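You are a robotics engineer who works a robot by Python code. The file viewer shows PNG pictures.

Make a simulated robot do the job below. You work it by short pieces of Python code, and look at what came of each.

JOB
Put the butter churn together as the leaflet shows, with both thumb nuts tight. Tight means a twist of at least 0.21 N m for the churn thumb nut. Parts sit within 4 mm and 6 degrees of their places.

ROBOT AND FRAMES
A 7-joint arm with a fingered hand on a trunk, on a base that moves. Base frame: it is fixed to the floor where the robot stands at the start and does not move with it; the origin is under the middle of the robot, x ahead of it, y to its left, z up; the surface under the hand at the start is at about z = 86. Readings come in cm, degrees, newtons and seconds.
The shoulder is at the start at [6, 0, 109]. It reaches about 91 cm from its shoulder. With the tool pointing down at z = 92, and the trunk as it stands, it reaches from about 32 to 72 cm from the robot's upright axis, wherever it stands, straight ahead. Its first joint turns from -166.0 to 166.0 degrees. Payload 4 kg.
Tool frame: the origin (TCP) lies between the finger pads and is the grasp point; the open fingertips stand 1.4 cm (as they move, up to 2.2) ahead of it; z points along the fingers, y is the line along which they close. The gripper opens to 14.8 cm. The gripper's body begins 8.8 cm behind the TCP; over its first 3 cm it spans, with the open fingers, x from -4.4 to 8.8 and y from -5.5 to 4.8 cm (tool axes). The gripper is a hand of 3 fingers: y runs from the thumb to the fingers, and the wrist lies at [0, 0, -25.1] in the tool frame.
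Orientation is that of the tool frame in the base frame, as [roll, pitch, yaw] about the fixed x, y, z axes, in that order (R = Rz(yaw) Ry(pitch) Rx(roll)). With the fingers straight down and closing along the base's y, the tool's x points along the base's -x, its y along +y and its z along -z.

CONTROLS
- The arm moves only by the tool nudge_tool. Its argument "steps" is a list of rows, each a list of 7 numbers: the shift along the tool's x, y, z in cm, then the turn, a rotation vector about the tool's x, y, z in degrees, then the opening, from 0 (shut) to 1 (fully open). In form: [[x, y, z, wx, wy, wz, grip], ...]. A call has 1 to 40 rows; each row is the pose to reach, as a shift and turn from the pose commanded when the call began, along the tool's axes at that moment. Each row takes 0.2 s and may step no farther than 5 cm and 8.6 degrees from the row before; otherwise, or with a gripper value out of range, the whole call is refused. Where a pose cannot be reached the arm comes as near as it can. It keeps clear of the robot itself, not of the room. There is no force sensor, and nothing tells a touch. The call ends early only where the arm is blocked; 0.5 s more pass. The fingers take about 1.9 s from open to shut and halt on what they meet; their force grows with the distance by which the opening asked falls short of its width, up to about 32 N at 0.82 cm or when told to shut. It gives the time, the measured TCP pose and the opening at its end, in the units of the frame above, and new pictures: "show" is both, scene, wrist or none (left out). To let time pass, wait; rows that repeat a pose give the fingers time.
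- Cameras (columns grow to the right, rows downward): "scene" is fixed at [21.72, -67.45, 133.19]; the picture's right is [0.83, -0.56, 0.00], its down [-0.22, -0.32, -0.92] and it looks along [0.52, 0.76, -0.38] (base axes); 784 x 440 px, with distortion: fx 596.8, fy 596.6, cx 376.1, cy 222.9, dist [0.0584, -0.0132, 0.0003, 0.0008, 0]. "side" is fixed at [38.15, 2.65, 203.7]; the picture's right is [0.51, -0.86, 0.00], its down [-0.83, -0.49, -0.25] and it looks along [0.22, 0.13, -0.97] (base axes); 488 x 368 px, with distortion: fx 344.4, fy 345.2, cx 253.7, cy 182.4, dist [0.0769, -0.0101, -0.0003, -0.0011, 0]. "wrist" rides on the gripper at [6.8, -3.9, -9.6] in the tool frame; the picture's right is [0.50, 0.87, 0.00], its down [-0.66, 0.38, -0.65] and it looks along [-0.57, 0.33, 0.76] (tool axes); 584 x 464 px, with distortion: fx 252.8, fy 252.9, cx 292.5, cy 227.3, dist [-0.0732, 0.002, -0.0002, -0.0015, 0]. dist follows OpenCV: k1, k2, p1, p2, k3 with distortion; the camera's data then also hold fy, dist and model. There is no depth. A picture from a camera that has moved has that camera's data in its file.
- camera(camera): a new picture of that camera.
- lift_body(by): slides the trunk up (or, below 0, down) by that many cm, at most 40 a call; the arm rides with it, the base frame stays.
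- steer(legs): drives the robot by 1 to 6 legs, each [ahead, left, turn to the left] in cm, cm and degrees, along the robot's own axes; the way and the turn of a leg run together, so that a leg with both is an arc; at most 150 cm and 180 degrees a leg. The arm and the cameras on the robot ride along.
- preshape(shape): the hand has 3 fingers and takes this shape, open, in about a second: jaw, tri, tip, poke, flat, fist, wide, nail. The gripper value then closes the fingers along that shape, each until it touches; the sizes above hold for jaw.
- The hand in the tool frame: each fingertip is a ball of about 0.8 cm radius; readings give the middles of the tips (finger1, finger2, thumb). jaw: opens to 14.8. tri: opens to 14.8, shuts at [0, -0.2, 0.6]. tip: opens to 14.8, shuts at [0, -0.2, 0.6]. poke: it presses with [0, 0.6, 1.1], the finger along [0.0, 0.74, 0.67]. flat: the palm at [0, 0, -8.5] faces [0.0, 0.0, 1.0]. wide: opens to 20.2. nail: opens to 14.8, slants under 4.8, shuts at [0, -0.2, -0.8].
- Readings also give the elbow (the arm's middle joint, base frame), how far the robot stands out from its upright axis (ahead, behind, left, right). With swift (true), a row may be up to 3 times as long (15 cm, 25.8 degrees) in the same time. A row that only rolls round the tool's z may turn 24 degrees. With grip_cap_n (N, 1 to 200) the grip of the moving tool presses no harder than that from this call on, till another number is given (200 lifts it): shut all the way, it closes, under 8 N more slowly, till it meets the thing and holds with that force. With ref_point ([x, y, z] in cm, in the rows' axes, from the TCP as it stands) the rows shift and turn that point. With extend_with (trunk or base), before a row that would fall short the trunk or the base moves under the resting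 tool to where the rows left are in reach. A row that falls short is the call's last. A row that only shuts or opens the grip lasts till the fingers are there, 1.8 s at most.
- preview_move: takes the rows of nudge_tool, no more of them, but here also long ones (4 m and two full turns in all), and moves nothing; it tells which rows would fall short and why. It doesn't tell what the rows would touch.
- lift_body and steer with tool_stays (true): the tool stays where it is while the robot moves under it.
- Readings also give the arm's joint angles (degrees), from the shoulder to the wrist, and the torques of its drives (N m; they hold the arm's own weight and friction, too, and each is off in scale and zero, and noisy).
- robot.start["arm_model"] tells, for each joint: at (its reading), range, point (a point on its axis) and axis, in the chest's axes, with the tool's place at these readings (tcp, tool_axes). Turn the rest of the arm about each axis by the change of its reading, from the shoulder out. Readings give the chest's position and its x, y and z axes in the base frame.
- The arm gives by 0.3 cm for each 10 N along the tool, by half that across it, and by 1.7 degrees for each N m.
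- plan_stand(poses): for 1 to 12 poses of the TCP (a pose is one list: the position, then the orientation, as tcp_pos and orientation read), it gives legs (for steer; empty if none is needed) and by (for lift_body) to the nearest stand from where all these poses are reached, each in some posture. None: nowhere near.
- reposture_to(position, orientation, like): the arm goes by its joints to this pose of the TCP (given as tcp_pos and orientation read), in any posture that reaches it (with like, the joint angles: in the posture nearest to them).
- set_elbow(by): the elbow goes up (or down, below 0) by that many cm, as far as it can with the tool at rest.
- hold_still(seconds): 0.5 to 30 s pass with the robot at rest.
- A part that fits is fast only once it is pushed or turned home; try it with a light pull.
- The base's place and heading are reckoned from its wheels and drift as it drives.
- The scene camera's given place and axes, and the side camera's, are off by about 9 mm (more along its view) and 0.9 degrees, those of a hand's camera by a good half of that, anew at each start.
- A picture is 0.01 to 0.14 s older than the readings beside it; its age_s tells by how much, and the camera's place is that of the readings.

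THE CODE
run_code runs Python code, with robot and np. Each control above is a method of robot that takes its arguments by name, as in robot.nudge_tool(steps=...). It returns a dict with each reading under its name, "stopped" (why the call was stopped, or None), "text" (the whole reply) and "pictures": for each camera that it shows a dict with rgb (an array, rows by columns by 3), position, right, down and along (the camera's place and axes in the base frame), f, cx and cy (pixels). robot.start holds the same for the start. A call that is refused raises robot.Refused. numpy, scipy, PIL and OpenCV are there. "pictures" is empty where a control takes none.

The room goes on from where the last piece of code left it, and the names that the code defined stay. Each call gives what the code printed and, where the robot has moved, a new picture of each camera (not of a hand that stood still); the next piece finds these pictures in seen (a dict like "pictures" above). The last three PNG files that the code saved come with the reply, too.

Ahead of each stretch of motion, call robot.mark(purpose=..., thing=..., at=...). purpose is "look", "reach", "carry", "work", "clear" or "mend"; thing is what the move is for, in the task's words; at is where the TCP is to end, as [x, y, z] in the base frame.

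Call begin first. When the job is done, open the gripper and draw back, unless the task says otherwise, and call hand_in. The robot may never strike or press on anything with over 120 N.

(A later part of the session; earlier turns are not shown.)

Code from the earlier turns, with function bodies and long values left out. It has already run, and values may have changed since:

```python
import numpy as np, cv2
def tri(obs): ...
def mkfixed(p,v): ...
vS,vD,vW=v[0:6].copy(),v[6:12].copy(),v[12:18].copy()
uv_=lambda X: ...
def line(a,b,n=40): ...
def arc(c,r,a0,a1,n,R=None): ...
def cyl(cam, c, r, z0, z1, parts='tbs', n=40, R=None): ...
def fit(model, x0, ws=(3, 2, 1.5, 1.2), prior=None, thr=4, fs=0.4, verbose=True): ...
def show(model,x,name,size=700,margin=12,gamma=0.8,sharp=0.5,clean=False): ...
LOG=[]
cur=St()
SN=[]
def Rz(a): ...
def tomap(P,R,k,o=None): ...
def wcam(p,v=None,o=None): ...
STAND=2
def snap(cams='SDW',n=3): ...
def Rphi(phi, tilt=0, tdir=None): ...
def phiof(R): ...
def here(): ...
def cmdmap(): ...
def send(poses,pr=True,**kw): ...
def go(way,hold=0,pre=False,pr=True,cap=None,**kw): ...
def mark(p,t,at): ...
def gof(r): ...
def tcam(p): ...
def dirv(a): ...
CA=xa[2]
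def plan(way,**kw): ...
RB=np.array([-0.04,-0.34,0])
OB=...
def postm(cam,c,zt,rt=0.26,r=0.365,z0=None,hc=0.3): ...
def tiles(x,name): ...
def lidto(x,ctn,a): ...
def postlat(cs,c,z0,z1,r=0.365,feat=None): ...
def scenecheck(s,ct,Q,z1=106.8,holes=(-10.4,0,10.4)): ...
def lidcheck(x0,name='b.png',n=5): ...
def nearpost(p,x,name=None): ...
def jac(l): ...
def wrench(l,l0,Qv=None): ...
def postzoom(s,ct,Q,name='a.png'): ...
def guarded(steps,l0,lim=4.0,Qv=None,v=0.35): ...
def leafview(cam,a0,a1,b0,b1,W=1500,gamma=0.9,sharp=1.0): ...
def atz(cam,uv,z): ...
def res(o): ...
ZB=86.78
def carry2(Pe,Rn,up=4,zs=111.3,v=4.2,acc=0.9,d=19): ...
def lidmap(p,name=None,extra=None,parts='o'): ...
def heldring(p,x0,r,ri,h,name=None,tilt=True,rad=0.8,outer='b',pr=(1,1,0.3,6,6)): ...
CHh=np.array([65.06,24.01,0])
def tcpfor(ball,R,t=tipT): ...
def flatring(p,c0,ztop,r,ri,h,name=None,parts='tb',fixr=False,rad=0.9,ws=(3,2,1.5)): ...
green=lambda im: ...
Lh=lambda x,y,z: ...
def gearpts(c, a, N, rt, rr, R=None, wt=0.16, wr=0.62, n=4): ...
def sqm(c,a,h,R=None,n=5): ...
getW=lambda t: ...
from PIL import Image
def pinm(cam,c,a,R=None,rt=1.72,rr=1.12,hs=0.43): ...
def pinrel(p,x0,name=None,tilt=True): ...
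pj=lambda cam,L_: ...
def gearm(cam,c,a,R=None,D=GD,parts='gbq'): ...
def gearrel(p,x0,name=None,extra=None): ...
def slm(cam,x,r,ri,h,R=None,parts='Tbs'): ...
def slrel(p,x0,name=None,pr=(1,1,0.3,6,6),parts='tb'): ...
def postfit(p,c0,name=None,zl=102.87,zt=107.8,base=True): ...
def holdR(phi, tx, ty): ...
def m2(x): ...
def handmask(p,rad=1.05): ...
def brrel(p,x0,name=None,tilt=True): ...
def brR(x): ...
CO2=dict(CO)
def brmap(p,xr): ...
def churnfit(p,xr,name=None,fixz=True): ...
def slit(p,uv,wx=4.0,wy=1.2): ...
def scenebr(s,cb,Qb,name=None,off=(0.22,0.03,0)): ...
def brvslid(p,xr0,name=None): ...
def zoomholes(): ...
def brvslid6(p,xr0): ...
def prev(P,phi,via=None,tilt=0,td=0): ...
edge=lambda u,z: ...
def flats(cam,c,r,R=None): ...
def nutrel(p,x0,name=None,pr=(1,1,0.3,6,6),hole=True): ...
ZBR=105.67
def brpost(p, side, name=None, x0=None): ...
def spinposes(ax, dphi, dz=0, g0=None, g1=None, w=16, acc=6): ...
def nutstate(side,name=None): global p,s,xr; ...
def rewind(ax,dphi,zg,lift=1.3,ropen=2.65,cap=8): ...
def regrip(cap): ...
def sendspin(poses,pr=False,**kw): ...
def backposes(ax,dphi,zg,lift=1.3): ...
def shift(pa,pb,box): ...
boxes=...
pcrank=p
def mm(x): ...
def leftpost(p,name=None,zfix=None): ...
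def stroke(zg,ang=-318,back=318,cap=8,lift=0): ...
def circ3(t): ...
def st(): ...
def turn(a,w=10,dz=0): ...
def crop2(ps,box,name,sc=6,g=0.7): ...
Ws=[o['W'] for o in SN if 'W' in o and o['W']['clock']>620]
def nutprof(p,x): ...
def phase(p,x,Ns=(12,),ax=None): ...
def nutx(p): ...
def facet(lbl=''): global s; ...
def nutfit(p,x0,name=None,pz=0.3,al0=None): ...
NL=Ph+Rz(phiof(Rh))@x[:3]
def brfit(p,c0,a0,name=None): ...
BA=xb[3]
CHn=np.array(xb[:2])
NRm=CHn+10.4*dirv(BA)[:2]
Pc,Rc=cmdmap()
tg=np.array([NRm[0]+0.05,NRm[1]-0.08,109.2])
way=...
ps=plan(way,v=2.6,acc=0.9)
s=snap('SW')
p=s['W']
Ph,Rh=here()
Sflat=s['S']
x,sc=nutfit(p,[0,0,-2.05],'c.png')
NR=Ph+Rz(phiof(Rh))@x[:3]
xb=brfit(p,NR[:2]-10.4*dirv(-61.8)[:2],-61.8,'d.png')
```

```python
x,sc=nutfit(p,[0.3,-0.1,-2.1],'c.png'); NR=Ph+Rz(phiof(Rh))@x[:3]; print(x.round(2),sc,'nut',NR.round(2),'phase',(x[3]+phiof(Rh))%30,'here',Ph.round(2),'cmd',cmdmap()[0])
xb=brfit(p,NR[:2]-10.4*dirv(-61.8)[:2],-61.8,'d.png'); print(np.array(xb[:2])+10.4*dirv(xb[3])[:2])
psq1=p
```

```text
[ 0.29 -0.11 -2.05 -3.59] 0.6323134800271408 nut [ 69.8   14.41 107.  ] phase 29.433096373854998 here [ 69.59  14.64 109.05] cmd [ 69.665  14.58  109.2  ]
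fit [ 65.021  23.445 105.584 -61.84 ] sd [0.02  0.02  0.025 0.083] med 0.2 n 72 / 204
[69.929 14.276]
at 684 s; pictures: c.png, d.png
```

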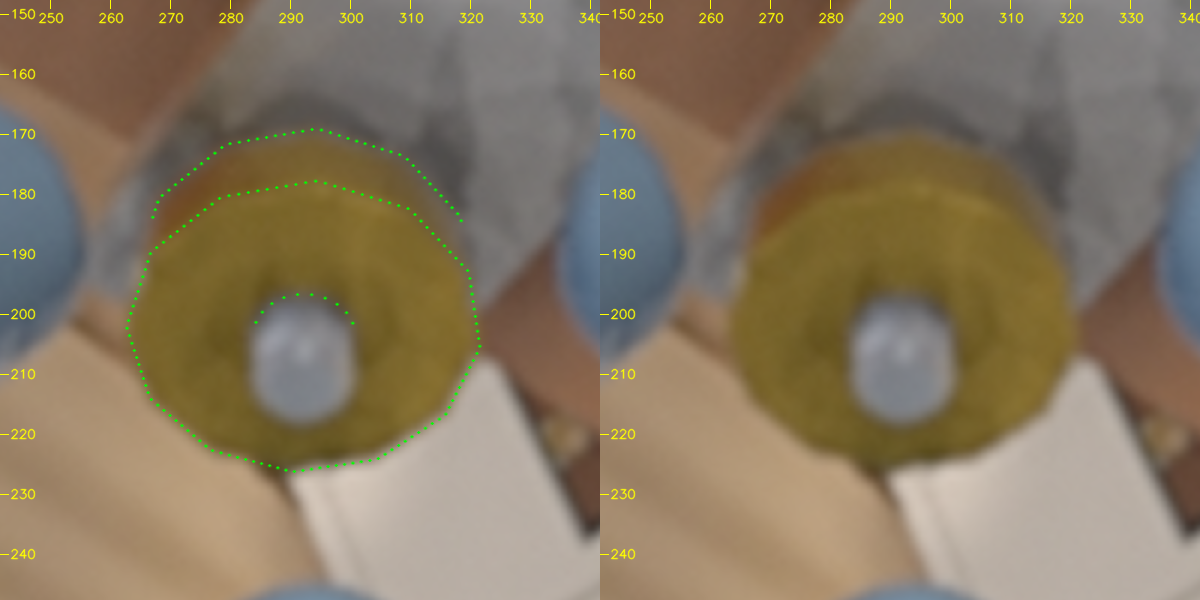

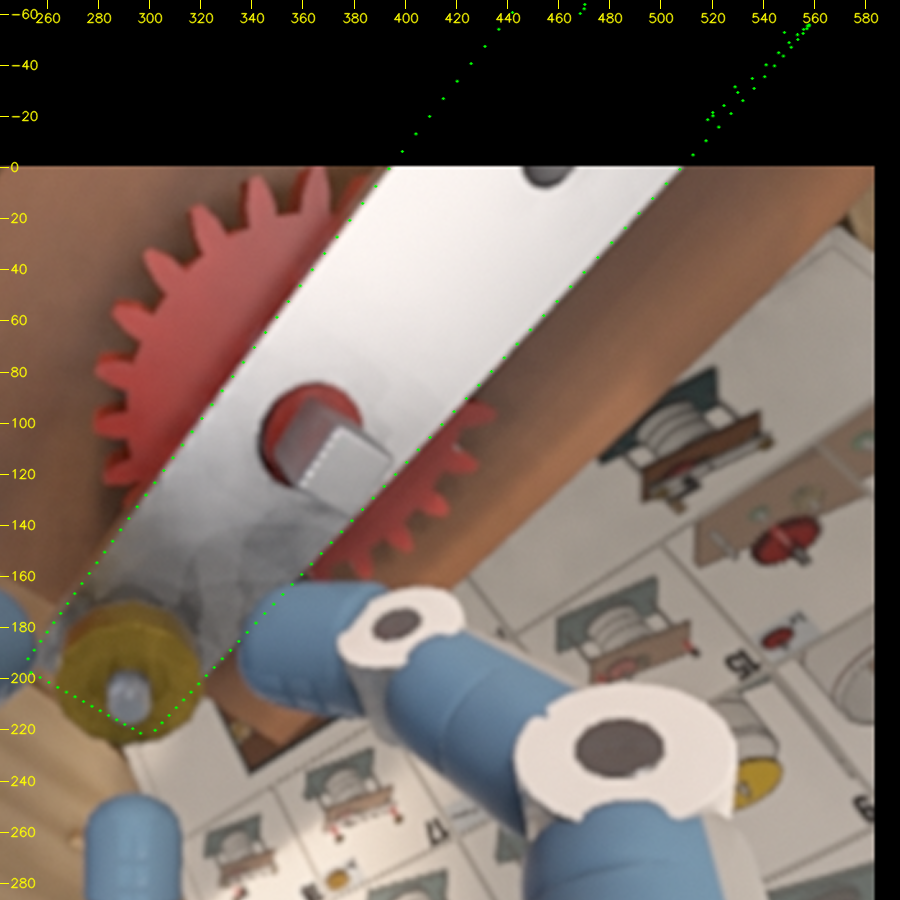

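```python
AX=np.array([69.90,14.37,107.6]); Pc,Rc=cmdmap()
go([dict(P=np.array([AX[0],AX[1],108.6])),dict(P=np.array([AX[0],AX[1],107.42]))],v=0.8,acc=0.5,pr=False); st()
def facet(lbl='',name=None,z0=-0.25):
    global s
    s=snap('SW'); w=s['W']; c,r_=circ3(w['tips']); v=Rphi(0)@[c[0],c[1],0]
    x,sc=min((nutfit(w,[v[0]+dx,v[1],z0]) for dx in (-0.12,0,0.12)),key=lambda a:a[1])
    if name: nutfit(w,x,name,al0=x[3])
    r,n=phase(w,x,(12,)); ph=phiof(tomap(w['P'],w['R'],STAND)[1])
    print('   ',lbl,'phi %.1f'%ph,'nut',x[:3].round(2),'sc %.2f'%sc,'world phase %.1f / %.1f'%((x[3]+ph)%30,(r[0][3]+ph)%30),'lidL',shift(Sflat,s['S'],(236,140,262,175))[0],'base',shift(Sflat,s['S'],boxes['baseR'])[0])
    return x
x=facet('open','c.png')
```

```text
685.3 phi cmd -27.0 meas -26.9 [ 69.92  14.48 107.28] cmd-meas [-0.02 -0.11  0.14] c [-0.03  0.04] r 2.78 nut [69.97 14.48] q7 -1.9 tq7 -0.02 [[2.38, 1.42, 0.57], [-2.48, 1.35, 0.66], [-0.03, -2.74, 0.58]]
    open phi -26.9 nut [-0.07 -0.12 -0.2 ] sc 0.53 world phase 0.7 / 29.6 lidL [-0.01  0.  ] base [0.   0.02]
at 685 s; pictures: scene, wrist, side, c.png
```

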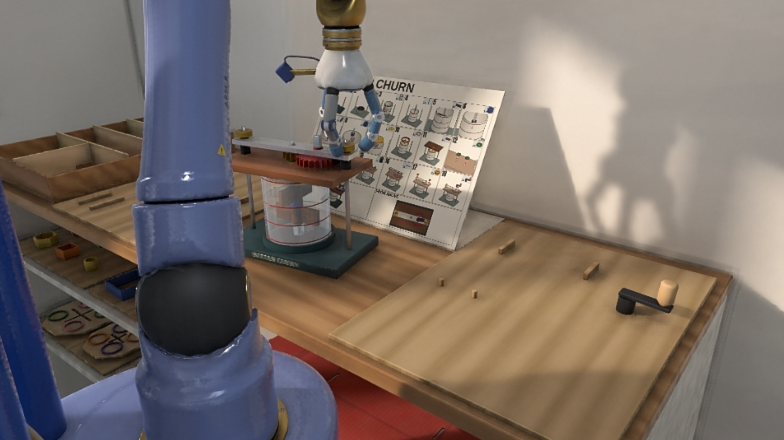

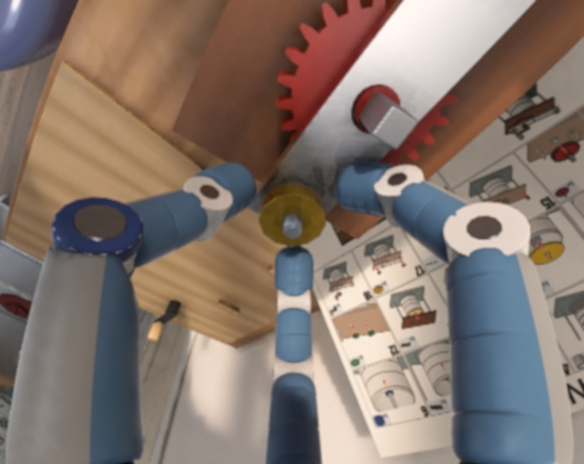

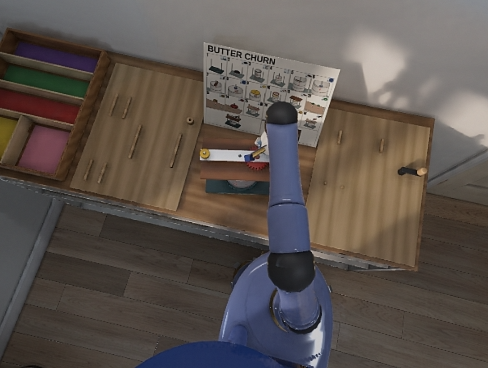

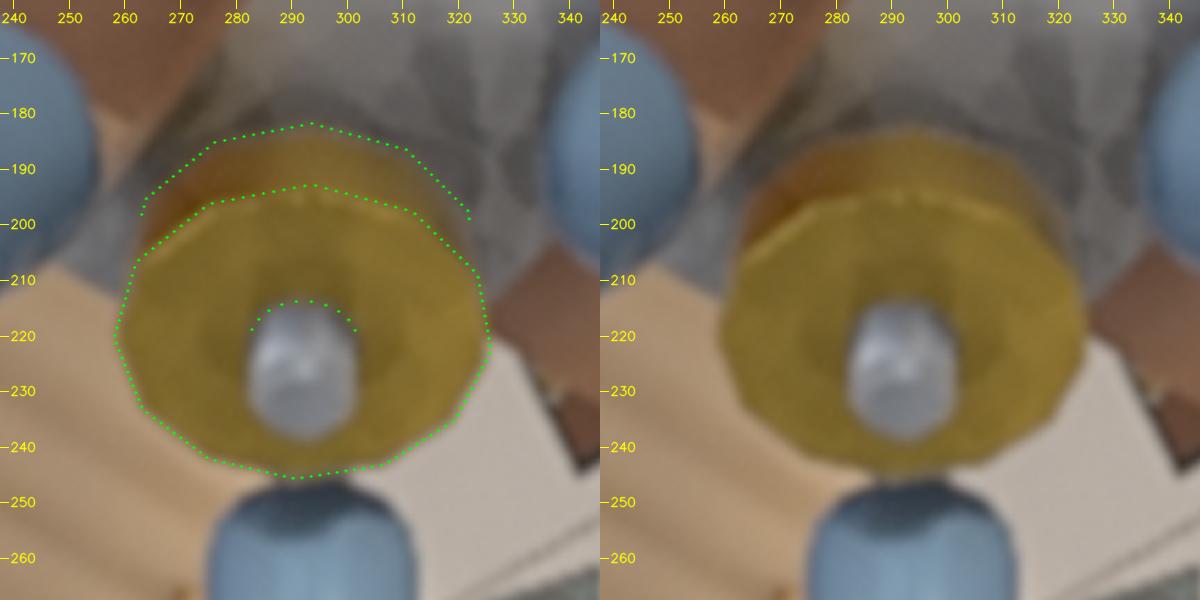

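```python
AX=np.array([69.86,14.33,107.6]); mark('work','right thumb nut',[AX[0],AX[1],107.42])
Pc,Rc=cmdmap(); Pn=np.array([AX[0],AX[1],107.42])
send([(Pn,Rc,0)]*4,pr=False,grip_cap_n=19); st(); facet('shut')
for i in range(3):
    tq=turn(20,w=8); x=facet()
    if tq>0.26 or np.hypot(*circ3(cur.r['fingertips'])[0])>0.35: break
```

```text
687.1 phi cmd -27.0 meas -26.8 [ 69.85  14.3  107.15] cmd-meas [0.01 0.03 0.27] c [ 0.   -0.05] r 1.72 nut [69.81 14.28] q7 -2.0 tq7 0.03 [[1.42, 0.92, 0.43], [-1.46, 0.85, 0.54], [-0.05, -1.77, 0.44]]
    shut phi -26.8 nut [-0.1   0.02 -0.08] sc 0.40 world phase 29.9 / 0.2 lidL [ 0.02 -0.02] base [ 0.   -0.02]
688.4 phi cmd -47.0 meas -46.5 [ 69.81  14.48 107.12] cmd-meas [ 0.05 -0.15  0.3 ] c [-0.15  0.06] r 1.76 nut [69.9  14.35] q7 17.5 tq7 0.15 [[1.56, 0.45, 0.5], [-1.41, 1.28, 0.5], [0.01, -1.69, 0.53]]
     phi -46.5 nut [ 0.05 -0.02 -0.12] sc 0.45 world phase 29.2 / 0.5 lidL [ 0.02 -0.02] base [ 0.02 -0.03]
689.7 phi cmd -67.0 meas -66.9 [ 69.75  14.55 107.2 ] cmd-meas [ 0.11 -0.22  0.22] c [-0.15  0.04] r 1.74 nut [69.77 14.4 ] q7 36.2 tq7 0.21 [[1.5, 0.59, 0.48], [-1.48, 1.15, 0.43], [0.01, -1.69, 0.53]]
     phi -66.9 nut [ 0.06 -0.06 -0.11] sc 0.57 world phase 10.5 / 7.6 lidL [ 0.01 -0.02] base [ 0.03 -0.06]
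690.9 phi cmd -87.0 meas -86.3 [ 69.8   14.6  107.18] cmd-meas [ 0.06 -0.27  0.24] c [-0.19  0.02] r 1.73 nut [69.74 14.42] q7 55.0 tq7 0.3 [[1.4, 0.69, 0.41], [-1.67, 0.92, 0.45], [0.01, -1.69, 0.53]]
     phi -86.3 nut [ 0.08 -0.11  0.01] sc 0.57 world phase 13.9 / 14.7 lidL [ 0.   -0.03] base [ 0.   -0.01]
at 691 s; pictures: scene, wrist, side
```

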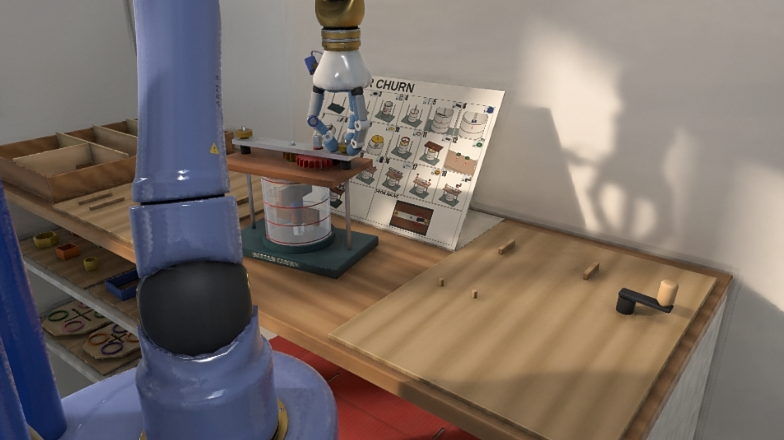

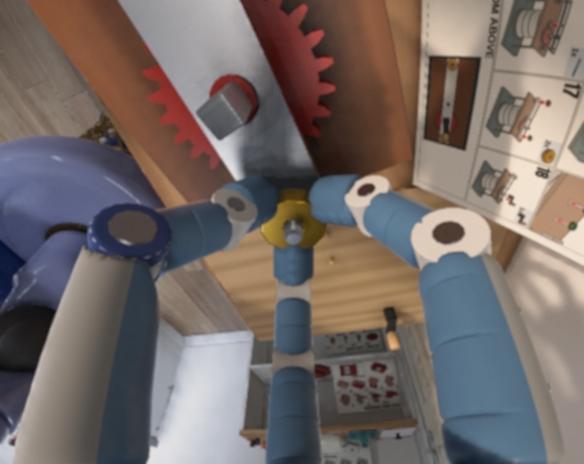

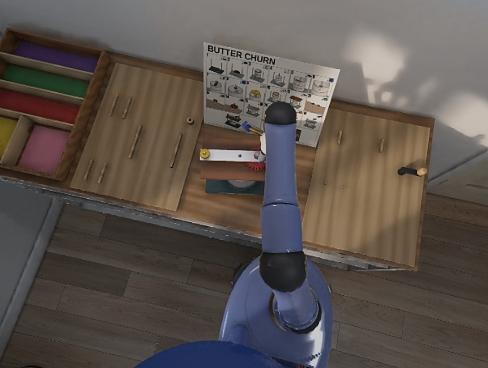

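```python
lb=[l for l in LOG if l['clock']==685.3][-1]
for l in LOG[-4:]: print(l['clock'],wrench(l,lb))
turn(13,w=7,dz=0.08); x=facet(name='c.png'); print(wrench(LOG[-1],lb))
```

```text
687.1 (array([-0.9, -2.3, -3.5]), array([ 0.07, -0.16,  0.05]))
688.4 (array([-2.9,  0.3, -4. ]), array([ 0.07, -0.46,  0.17]))
689.7 (array([-2.3,  3.7, -2.9]), array([-0.03, -0.21,  0.23]))
690.9 (array([ 0.1,  5.2, -2.2]), array([-0.06, -0.11,  0.32]))
691.8 phi cmd -100.0 meas -99.3 [ 69.98  14.64 107.28] cmd-meas [-0.12 -0.31  0.22] c [-0.19  0.09] r 1.79 nut [69.93 14.44] q7 67.5 tq7 0.3 [[1.43, 0.86, 0.42], [-1.81, 0.84, 0.6], [0.01, -1.69, 0.53]]
     phi -99.3 nut [ 0.32 -0.03 -0.34] sc 0.50 world phase 4.2 / 3.7 lidL [-0.02 -0.03] base [ 0.01 -0.04]
(array([ 1.6,  4.2, -5.3]), array([-0.16, -0.23,  0.32]))
at 692 s; pictures: scene, wrist, side, c.png
```

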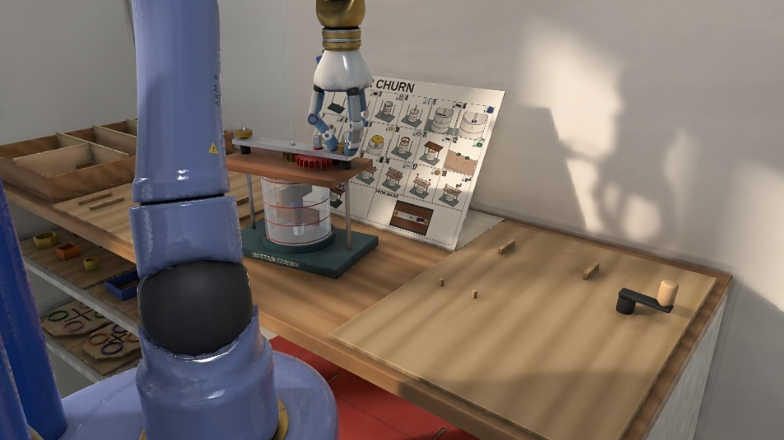

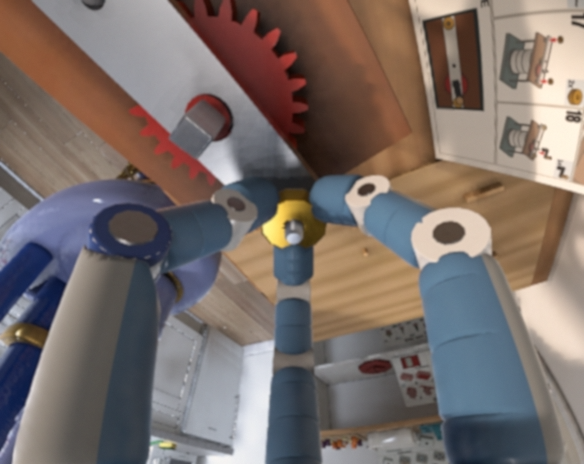

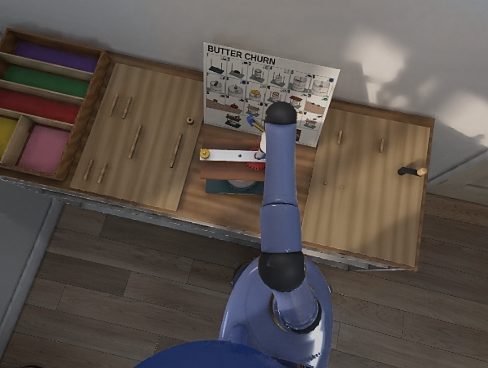

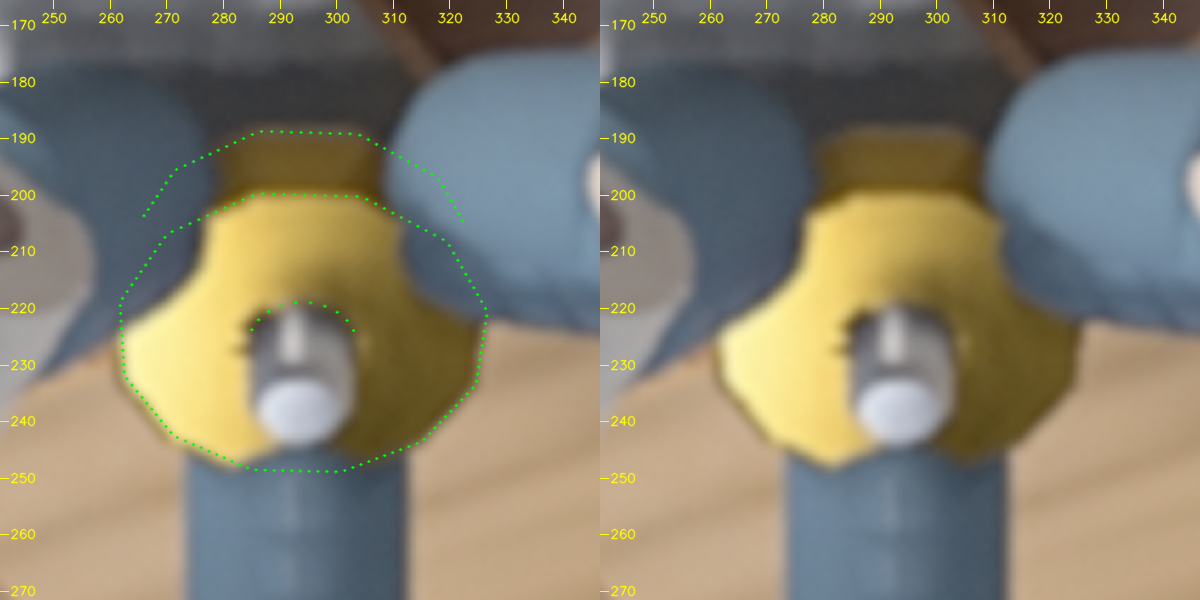

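```python
turn(18,w=7,dz=-0.05); x=facet(name='c.png'); print(wrench(LOG[-1],lb))
```

```text
693.1 phi cmd -118.0 meas -117.4 [ 69.98  14.59 107.17] cmd-meas [-0.12 -0.26  0.28] c [-0.23  0.03] r 1.74 nut [69.81 14.44] q7 84.4 tq7 0.39 [[1.36, 0.75, 0.52], [-1.71, 0.94, 0.54], [0.01, -1.69, 0.53]]
     phi -117.4 nut [ 0.47 -0.08 -0.5 ] sc 0.52 world phase 18.6 / 18.1 lidL [ 0.   -0.02] base [ 0.05 -0.02]
(array([ 0.8,  4.8, -3. ]), array([-0.11, -0.4 ,  0.41]))
at 693 s; pictures: scene, wrist, side, c.png
```

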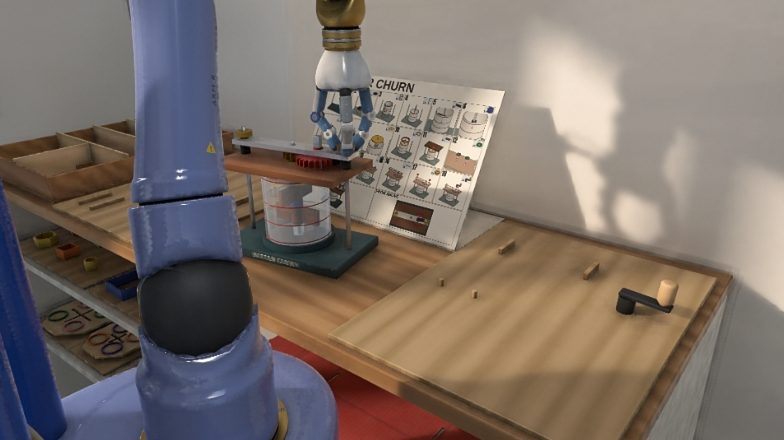

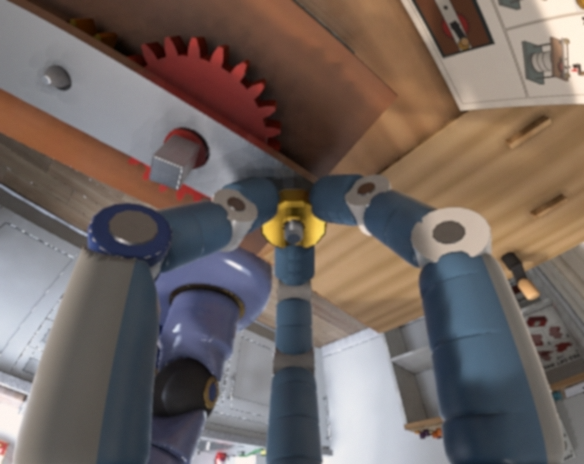

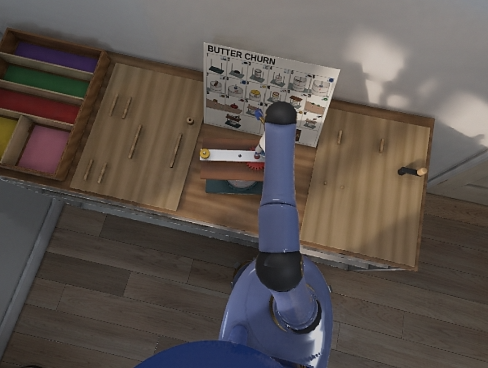

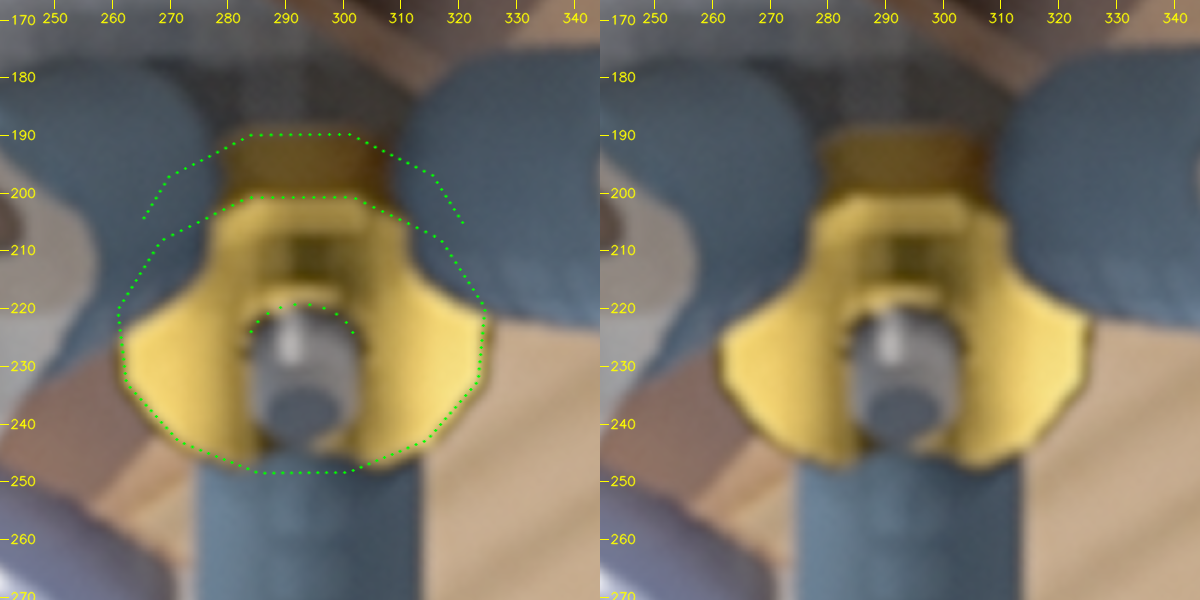

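```python
s=snap('SDW',n=6)
crop2([s['S']],(600,265,700,330),'c.png',sc=12,g=0.55)
crop2([s['D']],(385,150,440,195),'d.png',sc=16,g=0.55)
Image.fromarray((np.clip(pcrank['f32']/255,0,1)**0.7*255).astype(np.uint8)).resize((1168,928),Image.BICUBIC).save('e.png')
```

```text
at 693 s; pictures: c.png, d.png, e.png
```

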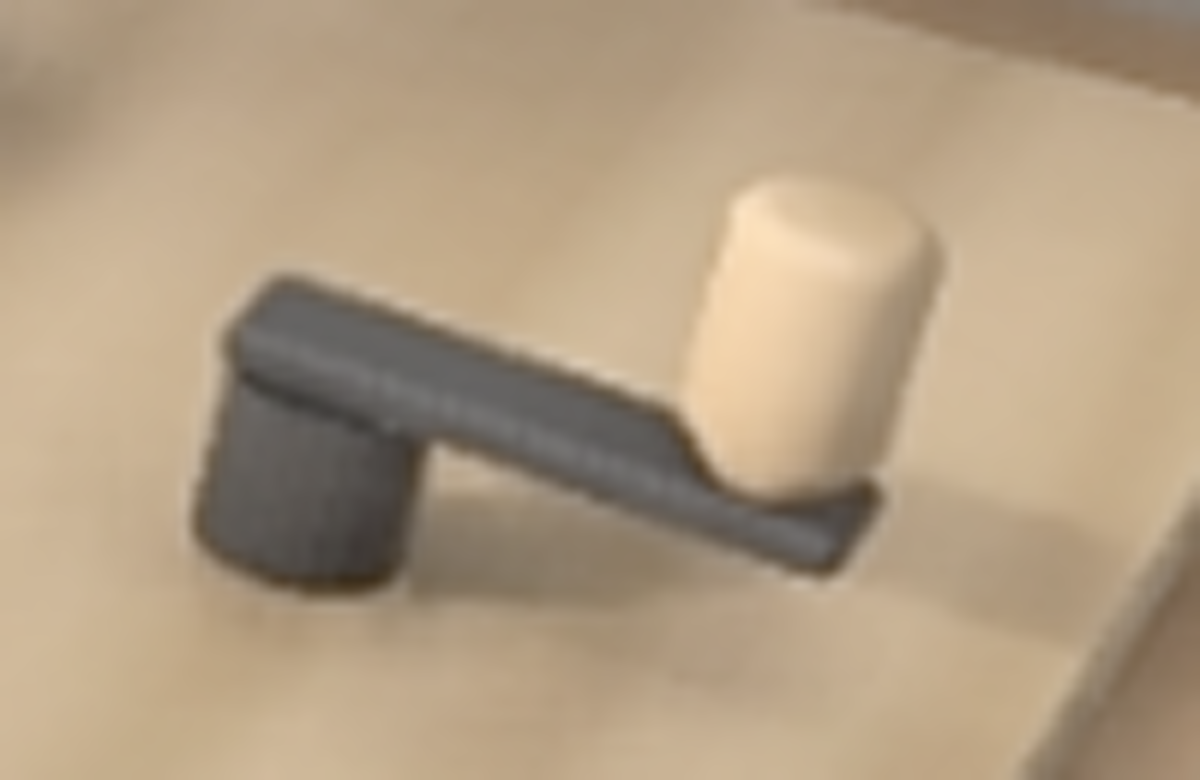

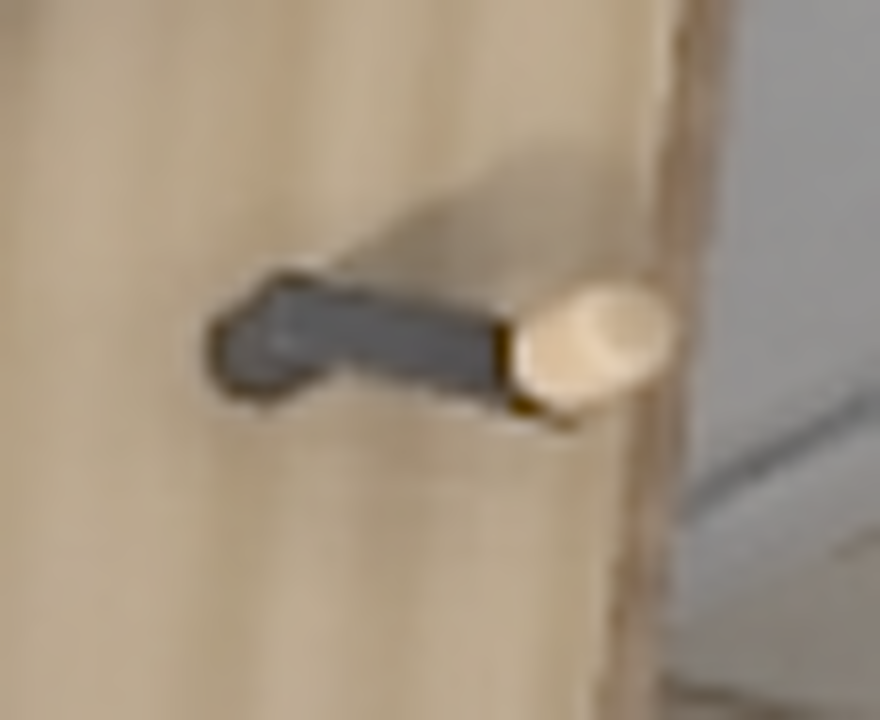

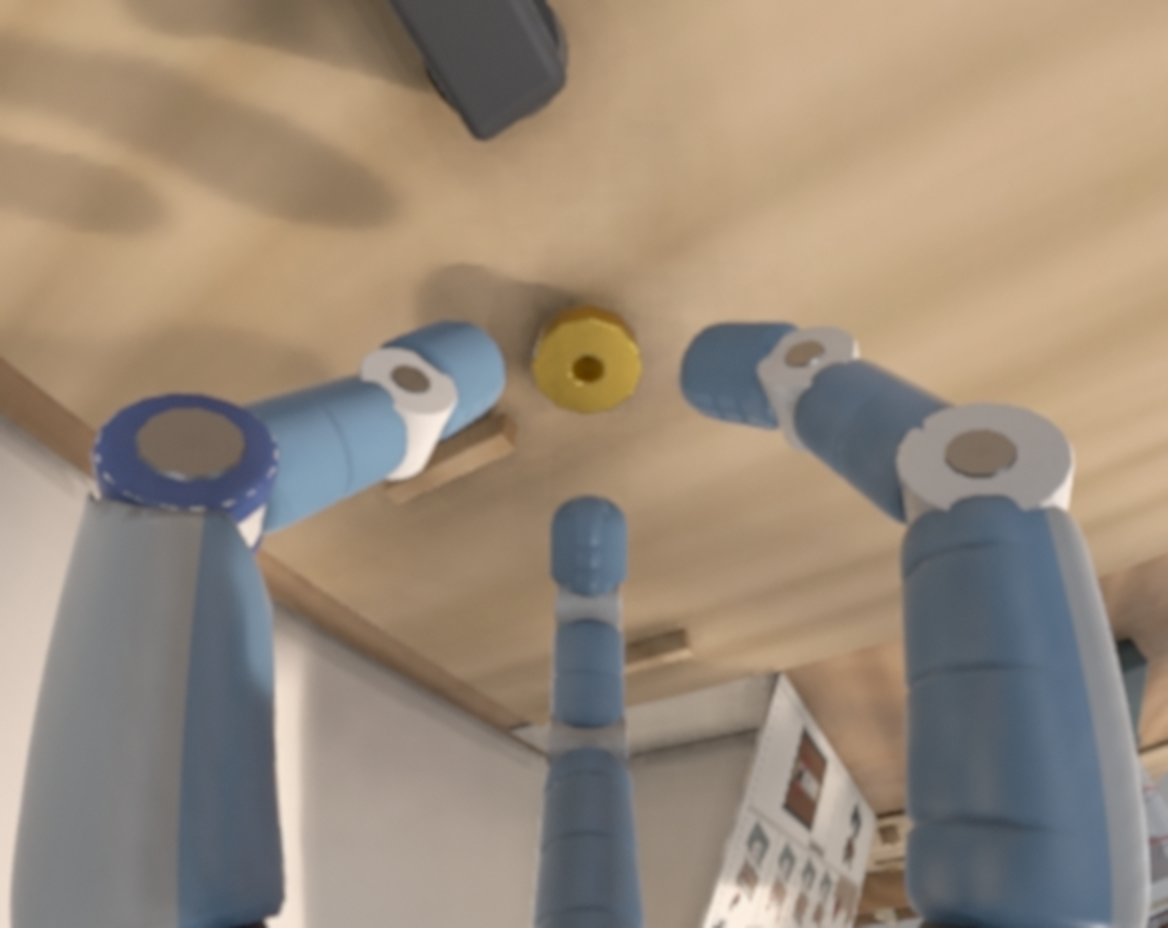

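```python
print(RB,ZB)
cS=mkfixed(s['S'],vS); cD=mkfixed(s['D'],vD); cWk=wcam(pcrank); pcrank['mask']=np.zeros(pcrank['rgb'].shape[:2],bool)
Xk,e=tri([(cS,(600+830/12,265+215/12)),(cD,(385+625/16,150+325/16))]); print('knob top',Xk.round(2),uv_(Xk),e)
Xh=atz(cS,(600+305/12,265+530/12),ZB); print('hub foot',Xh.round(2),uv_(Xh)); Xh2=atz(cD,(385+262/16,150+350/16),ZB); print(Xh2.round(2))
def boxedges(cam,c,Q,x0,x1,w,z0,z1,n=10,ins=0.2):
    # silhouette edges of a box
    Lp=lambda a,b,z:c+Q@np.array([a,b,z]); d=Q.T@(cam.pos-c); o=[]
    lo=np.array([x0,-w,z0]); hi=np.array([x1,w,z1]); vis=lambda ax,sg:(d[ax]>hi[ax]) if sg>0 else (d[ax]<lo[ax])
    for ax in range(3):
        a1,a2=[k for k in range(3) if k!=ax]
        for s1 in (-1,1):
            for s2 in (-1,1):
                if vis(a1,s1)!=vis(a2,s2) and hi[ax]-lo[ax]>3*ins+0.1:
                    A=np.zeros(3); B=np.zeros(3); A[ax]=lo[ax]+ins; B[ax]=hi[ax]-ins
                    A[a1]=B[a1]=hi[a1] if s1>0 else lo[a1]; A[a2]=B[a2]=hi[a2] if s2>0 else lo[a2]
                    o.append(line(Lp(*A),Lp(*B),max(4,int(n*(hi[ax]-lo[ax])/2))))
    return o
def crankm(cam,c,ang,D,parts='hak',Q=None,n=8):
    rh,h,t,w,a,L,b,rk,hk=D; c=np.array(c,float); Q=Rz(ang) if Q is None else Q; o=[]
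    if 'h' in parts: o+=cyl(cam,c,rh,0,h,'bs',4*n,Q)
    if 'a' in parts: o+=boxedges(cam,c,Q,-a,L+b,w,h,h+t,n)
    if 'k' in parts: o+=cyl(cam,c+Q@[L,0,0],rk,h+t,h+t+hk,'Ts',4*n,Q)
    return [(cam,k) for k in o]
d=Xk-Xh; a0=np.degrees(np.arctan2(d[1],d[0])); print(a0,np.hypot(*d[:2]))
D0=[1.15,2.4,0.6,0.9,0.9,np.hypot(*d[:2]),0.9,1.1,Xk[2]-ZB-3.0]
mm=lambda x:crankm(cS,[x[0],x[1],ZB],x[2],x[3:12])+crankm(cD,[x[0]+x[12],x[1]+x[13],ZB],x[2],x[3:12],n=4)
x=fit(mm,[Xh[0],Xh[1],a0,*D0,0,0],ws=(2.5,2,1.5,1.2),thr=3,prior=[1,1,5]+[0.3]*9+[0.3,0.3]); show(mm,x,'c.png',800,margin=6,gamma=0.6); xc0=x.copy()
show(lambda x:crankm(cWk,np.array([x[0],x[1],ZB])+np.r_[RB[:2],0],x[2],x[3:12]),x,'d.png',700,gamma=0.6)
```

```text
[-0.04 -0.34  0.  ] 86.78
knob top [ 94.43 -28.69  93.17] (82.0, -54.9) [array([ 0.1, -0. ]), array([-0.1,  0. ])]
hub foot [ 93.69 -23.66  86.78] (82.8, -49.9)
[ 93.37 -24.12  86.78]
-81.55753121622232 5.082054901654775
Traceback (most recent call last):
  File "code367", line 27, in <module>
    x=fit(mm,[Xh[0],Xh[1],a0,*D0,0,0],ws=(2.5,2,1.5,1.2),thr=3,prior=[1,1,5]+[0.3]*9+[0.3,0.3]); show(mm,x,'c.png',800,margin=6,gamma=0.6); xc0=x.copy()
  File "code10", line 54, in fit
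    s=least_squares(r,x,loss='cauchy',f_scale=fs*max(1,w/1.5)); x=s.x
  File "code10", line 51, in r
    o=[((it[0].proj(it[1])-e)*n).sum(1)*wt for it,(e,n,wt) in zip(model(x),E)]
         ~~~~~~~~~~~~~~~~~^~
ValueError: operands could not be broadcast together with shapes (38,2) (27,2)
at 693 s; pictures: none, as the robot has not moved
```

```python
def boxedges(cam,c,Q,x0,x1,w,z0,z1,n=10,ins=0.25,dref=None):
    Lp=lambda a,b,z:c+Q@np.array([a,b,z]); o=[]
    lo=np.array([x0,-w,z0]); hi=np.array([x1,w,z1])
    if not hasattr(cam,'bv'):
        d=Q.T@(cam.pos-c); cam.bv={(ax,sg):((d[ax]>hi[ax]) if sg>0 else (d[ax]<lo[ax])) for ax in range(3) for sg in (-1,1)}
    for ax in range(2):
        a1,a2=[k for k in range(3) if k!=ax]
        for s1 in (-1,1):
            for s2 in (-1,1):
                if cam.bv[a1,s1]!=cam.bv[a2,s2]:
                    A=np.zeros(3); B=np.zeros(3); A[ax]=lo[ax]+ins; B[ax]=hi[ax]-ins
                    A[a1]=B[a1]=hi[a1] if s1>0 else lo[a1]; A[a2]=B[a2]=hi[a2] if s2>0 else lo[a2]
                    o.append(line(Lp(*A),Lp(*B),3*n if ax==0 else n))
    return o
x=fit(mm,[Xh[0],Xh[1],a0,*D0,0,0],ws=(2.5,2,1.5,1.2),thr=3,prior=[1,1,5]+[0.3]*9+[0.3,0.3]); show(mm,x,'c.png',800,margin=6,gamma=0.6); xc0=x.copy()
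show(lambda x:crankm(cWk,np.array([x[0],x[1],ZB])+np.r_[RB[:2],0],x[2],x[3:12]),x,'d.png',700,gamma=0.6)
```

```text
fit [ 93.377 -23.723 -75.104   1.176   2.334   0.623   0.902   1.032   4.973   0.897   1.027   3.224  -0.074  -0.099] sd [0.041 0.03  0.723 0.019 0.055 0.079 0.059 0.039 0.031 0.039 0.024 0.057 0.053 0.056] med 0.22 n 166 / 184
at 693 s; pictures: c.png, d.png
```

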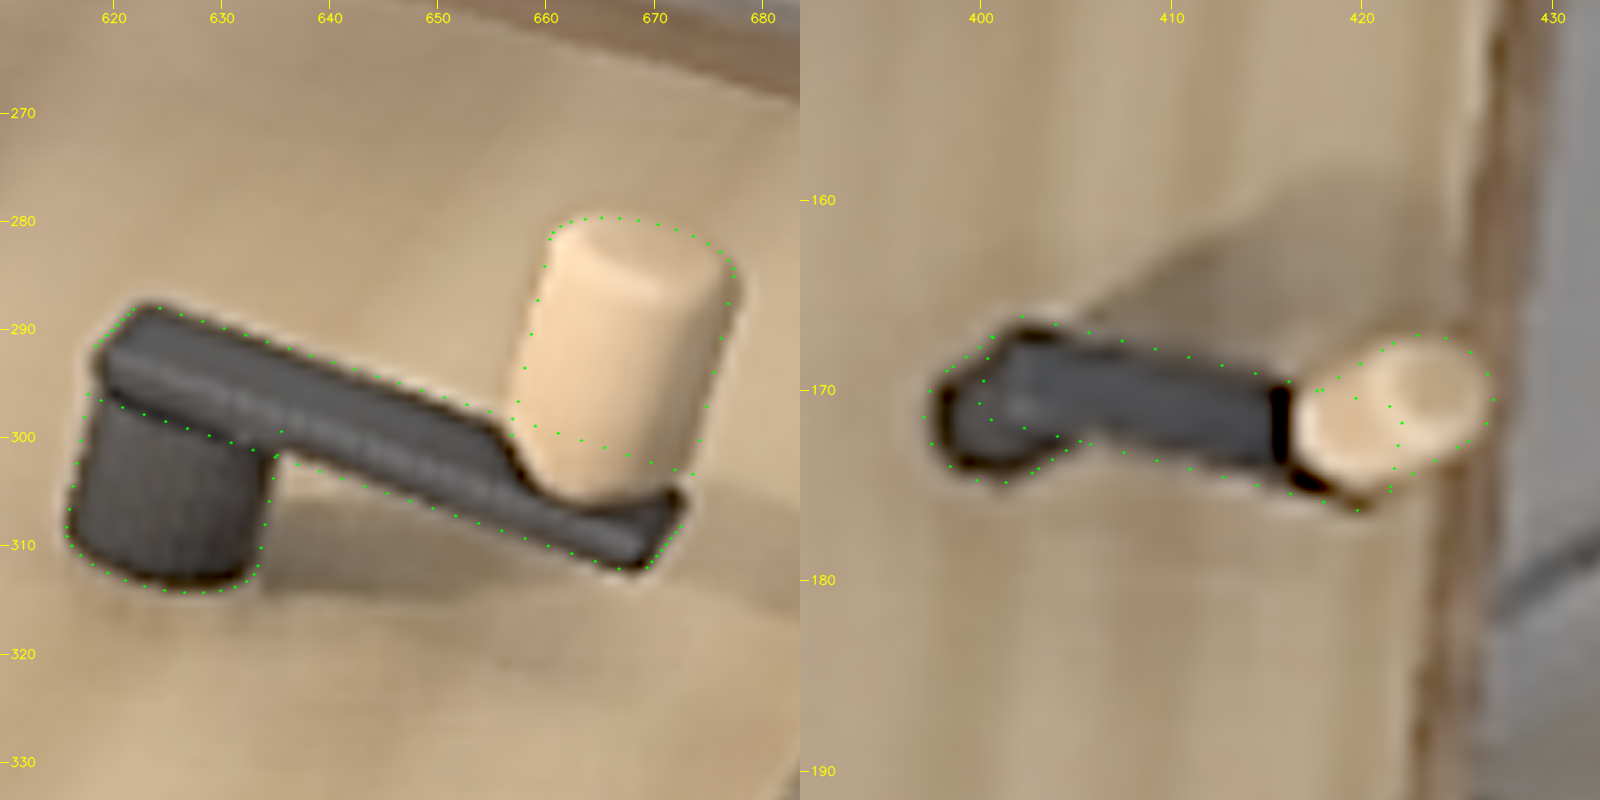

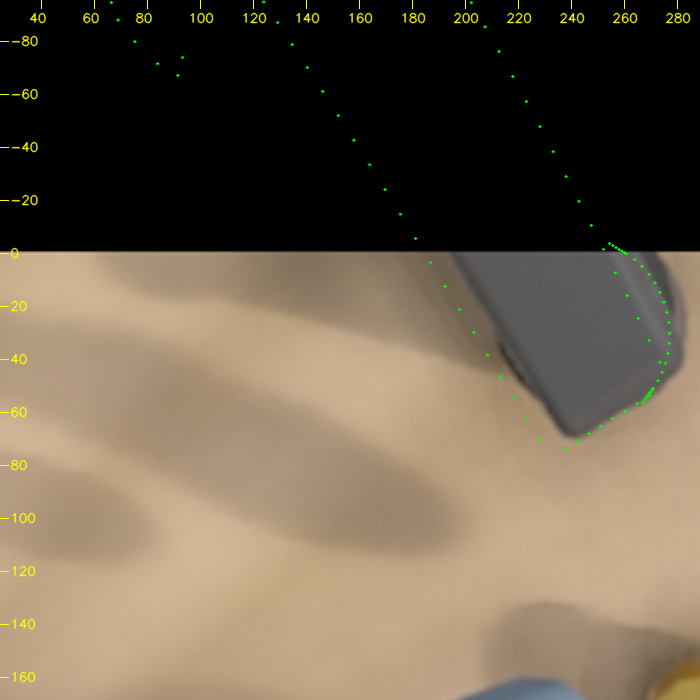

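```python
DK=xc0[3:12].copy()
cWk=wcam(pcrank)
mk_=lambda x:crankm(cWk,[x[0],x[1],ZB],x[2],DK,'a')
xk=fit(mk_,[93.25,-23.95,-75.1],ws=(8,5,3,2,1.2),thr=3,prior=[1,1,3]); 
def sqfit(p,x0,name=None,pz=0.3,mask=True):
    cw=wcam(p)
    if mask: handmask(p,1.05)
    def mm(x):
        c=np.array(x[:3]); o=sqm(c,x[3],x[4],n=8)
        d=Rz(-x[3])@(cw.pos-c); a=np.degrees(np.arctan2(d[1],d[0]))
        for k in range(4):
            ca=45+90*k; df=abs((ca-a+180)%360-180)
            if mm.sel[k] if hasattr(mm,'sel') else True:
                e=c+Rz(x[3]+ca)@[x[4]*2**.5,0,0]; o.append(line(e-[0,0,0.2],e-[0,0,1.7],8))
        return [(cw,k) for k in o]
    d=Rz(-x0[3])@(cw.pos-np.array(x0[:3])); a=np.degrees(np.arctan2(d[1],d[0])); mm.sel=[45<abs((45+90*k-a+180)%360-180)<135 for k in range(4)]
    x=fit(mm,x0,ws=(5,3,2,1.5,1.2),thr=2,prior=[1,1,pz,5,0.01])
    if name: show(mm,x,name,500,margin=15,clean=True)
    return x
WR=[o['W'] for o in SN if 'W' in o and o['W']['clock']>684]
for i,w in enumerate(WR):
    c0=np.array([69.82,14.42])-5.26*dirv(-61.8)[:2]
    print(w['clock'],end=' '); x=sqfit(w,[c0[0],c0[1],107.8,-53.6,0.524],{0:'c.png',5:'d.png',7:'e.png'}.get(i),pz=0.15)
```

```text
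fit [ 93.187 -24.11  -79.63 ] sd [0.013 0.009 0.935] med 0.3 n 14 / 64
684.3 fit [ 67.334  19.129 107.872 -57.834   0.556] sd [0.103 0.038 0.241 1.006 0.015] med 0.2 n 32 / 48
685.3 fit [ 67.332  19.084 107.739 -50.759   0.52 ] sd [0.079 0.035 0.165 0.76  0.011] med 0.28 n 42 / 48
687.1 fit [ 67.423  19.149 107.852 -50.576   0.527] sd [0.077 0.036 0.155 0.63  0.011] med 0.14 n 44 / 48
688.4 fit [ 67.347  19.171 107.787 -53.28    0.523] sd [0.046 0.007 0.142 0.545 0.01 ] med 0.14 n 45 / 48
689.7 fit [ 67.268  19.14  107.676 -56.307   0.505] sd [0.014 0.083 0.353 0.862 0.023] med 0.21 n 39 / 48
690.9 fit [ 67.219  19.057 107.648 -52.363   0.513] sd [0.094 0.13  0.383 0.88  0.025] med 0.18 n 33 / 48
691.8 fit [ 67.239  19.15  107.825 -52.22    0.526] sd [0.068 0.045 0.145 0.672 0.01 ] med 0.24 n 42 / 48
693.1 fit [ 67.097  19.169 107.751 -53.347   0.52 ] sd [0.117 0.035 0.156 0.768 0.011] med 0.14 n 40 / 48
693.1 fit [ 67.094  19.169 107.749 -53.51    0.52 ] sd [0.118 0.035 0.157 0.7   0.011] med 0.12 n 41 / 48
at 693 s; pictures: c.png, d.png, e.png
```

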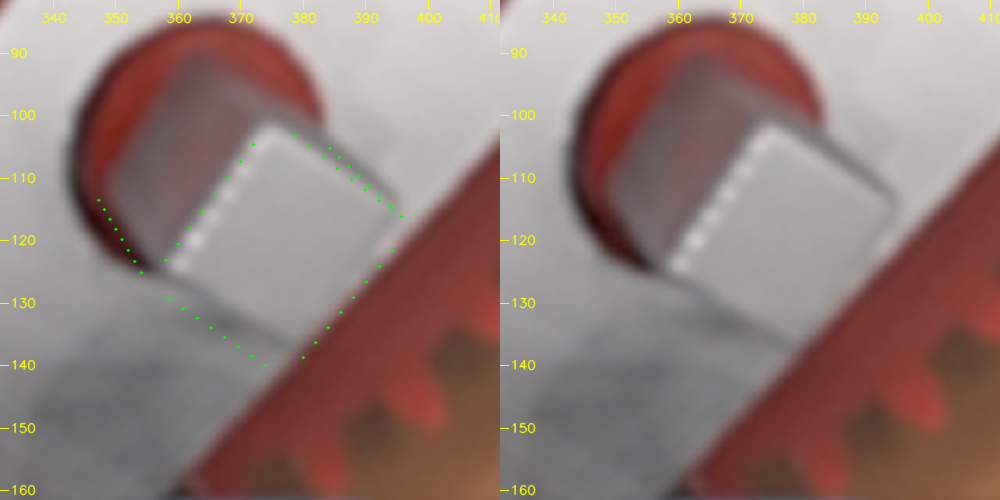

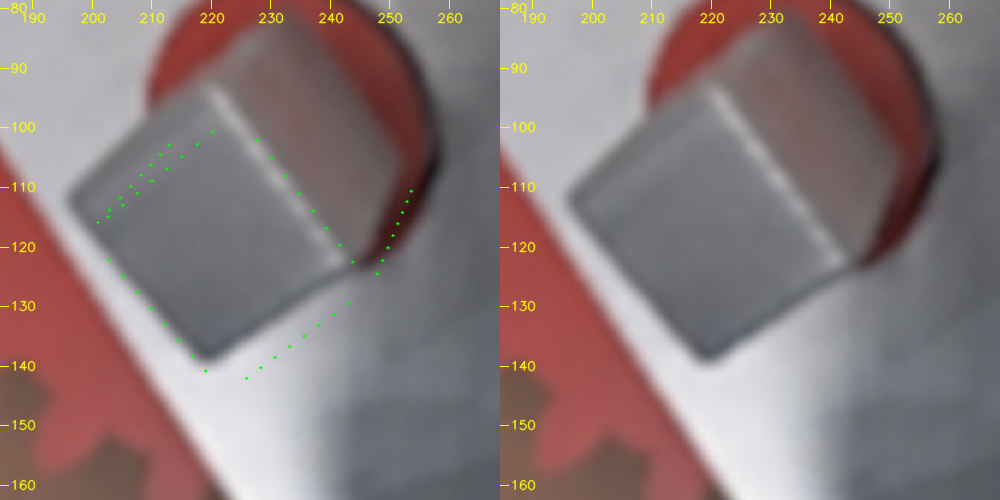

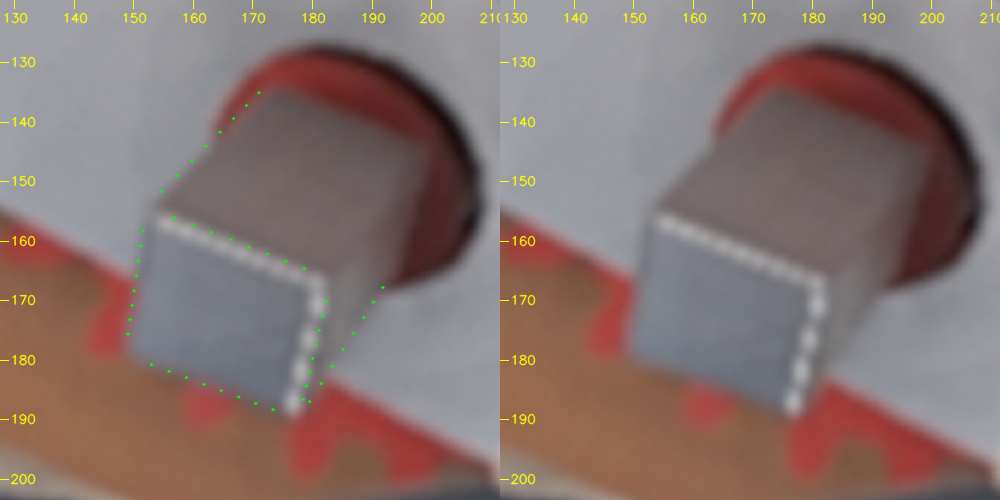

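```python
print(CO2.keys(),OB.keys())
Ph,Rh=here(); print(Ph,cmdmap()[0])
HK=np.array([93.25,-24.08,ZB]); AK=-76.
SQ=np.array([67.12,19.17,107.76]); ASQ=-53.3
```

```text
dict_keys(['postL', 'postR', 'shaft', 'jar', 'leaf', 'wall', 'gear', 'lid', 'bridge', 'sq']) dict_keys(['stick1', 'nutB', 'blkB', 'stick2'])
[ 69.801  14.568 107.208] [ 69.86  14.33 107.45]
at 693 s; pictures: none, as the robot has not moved
```

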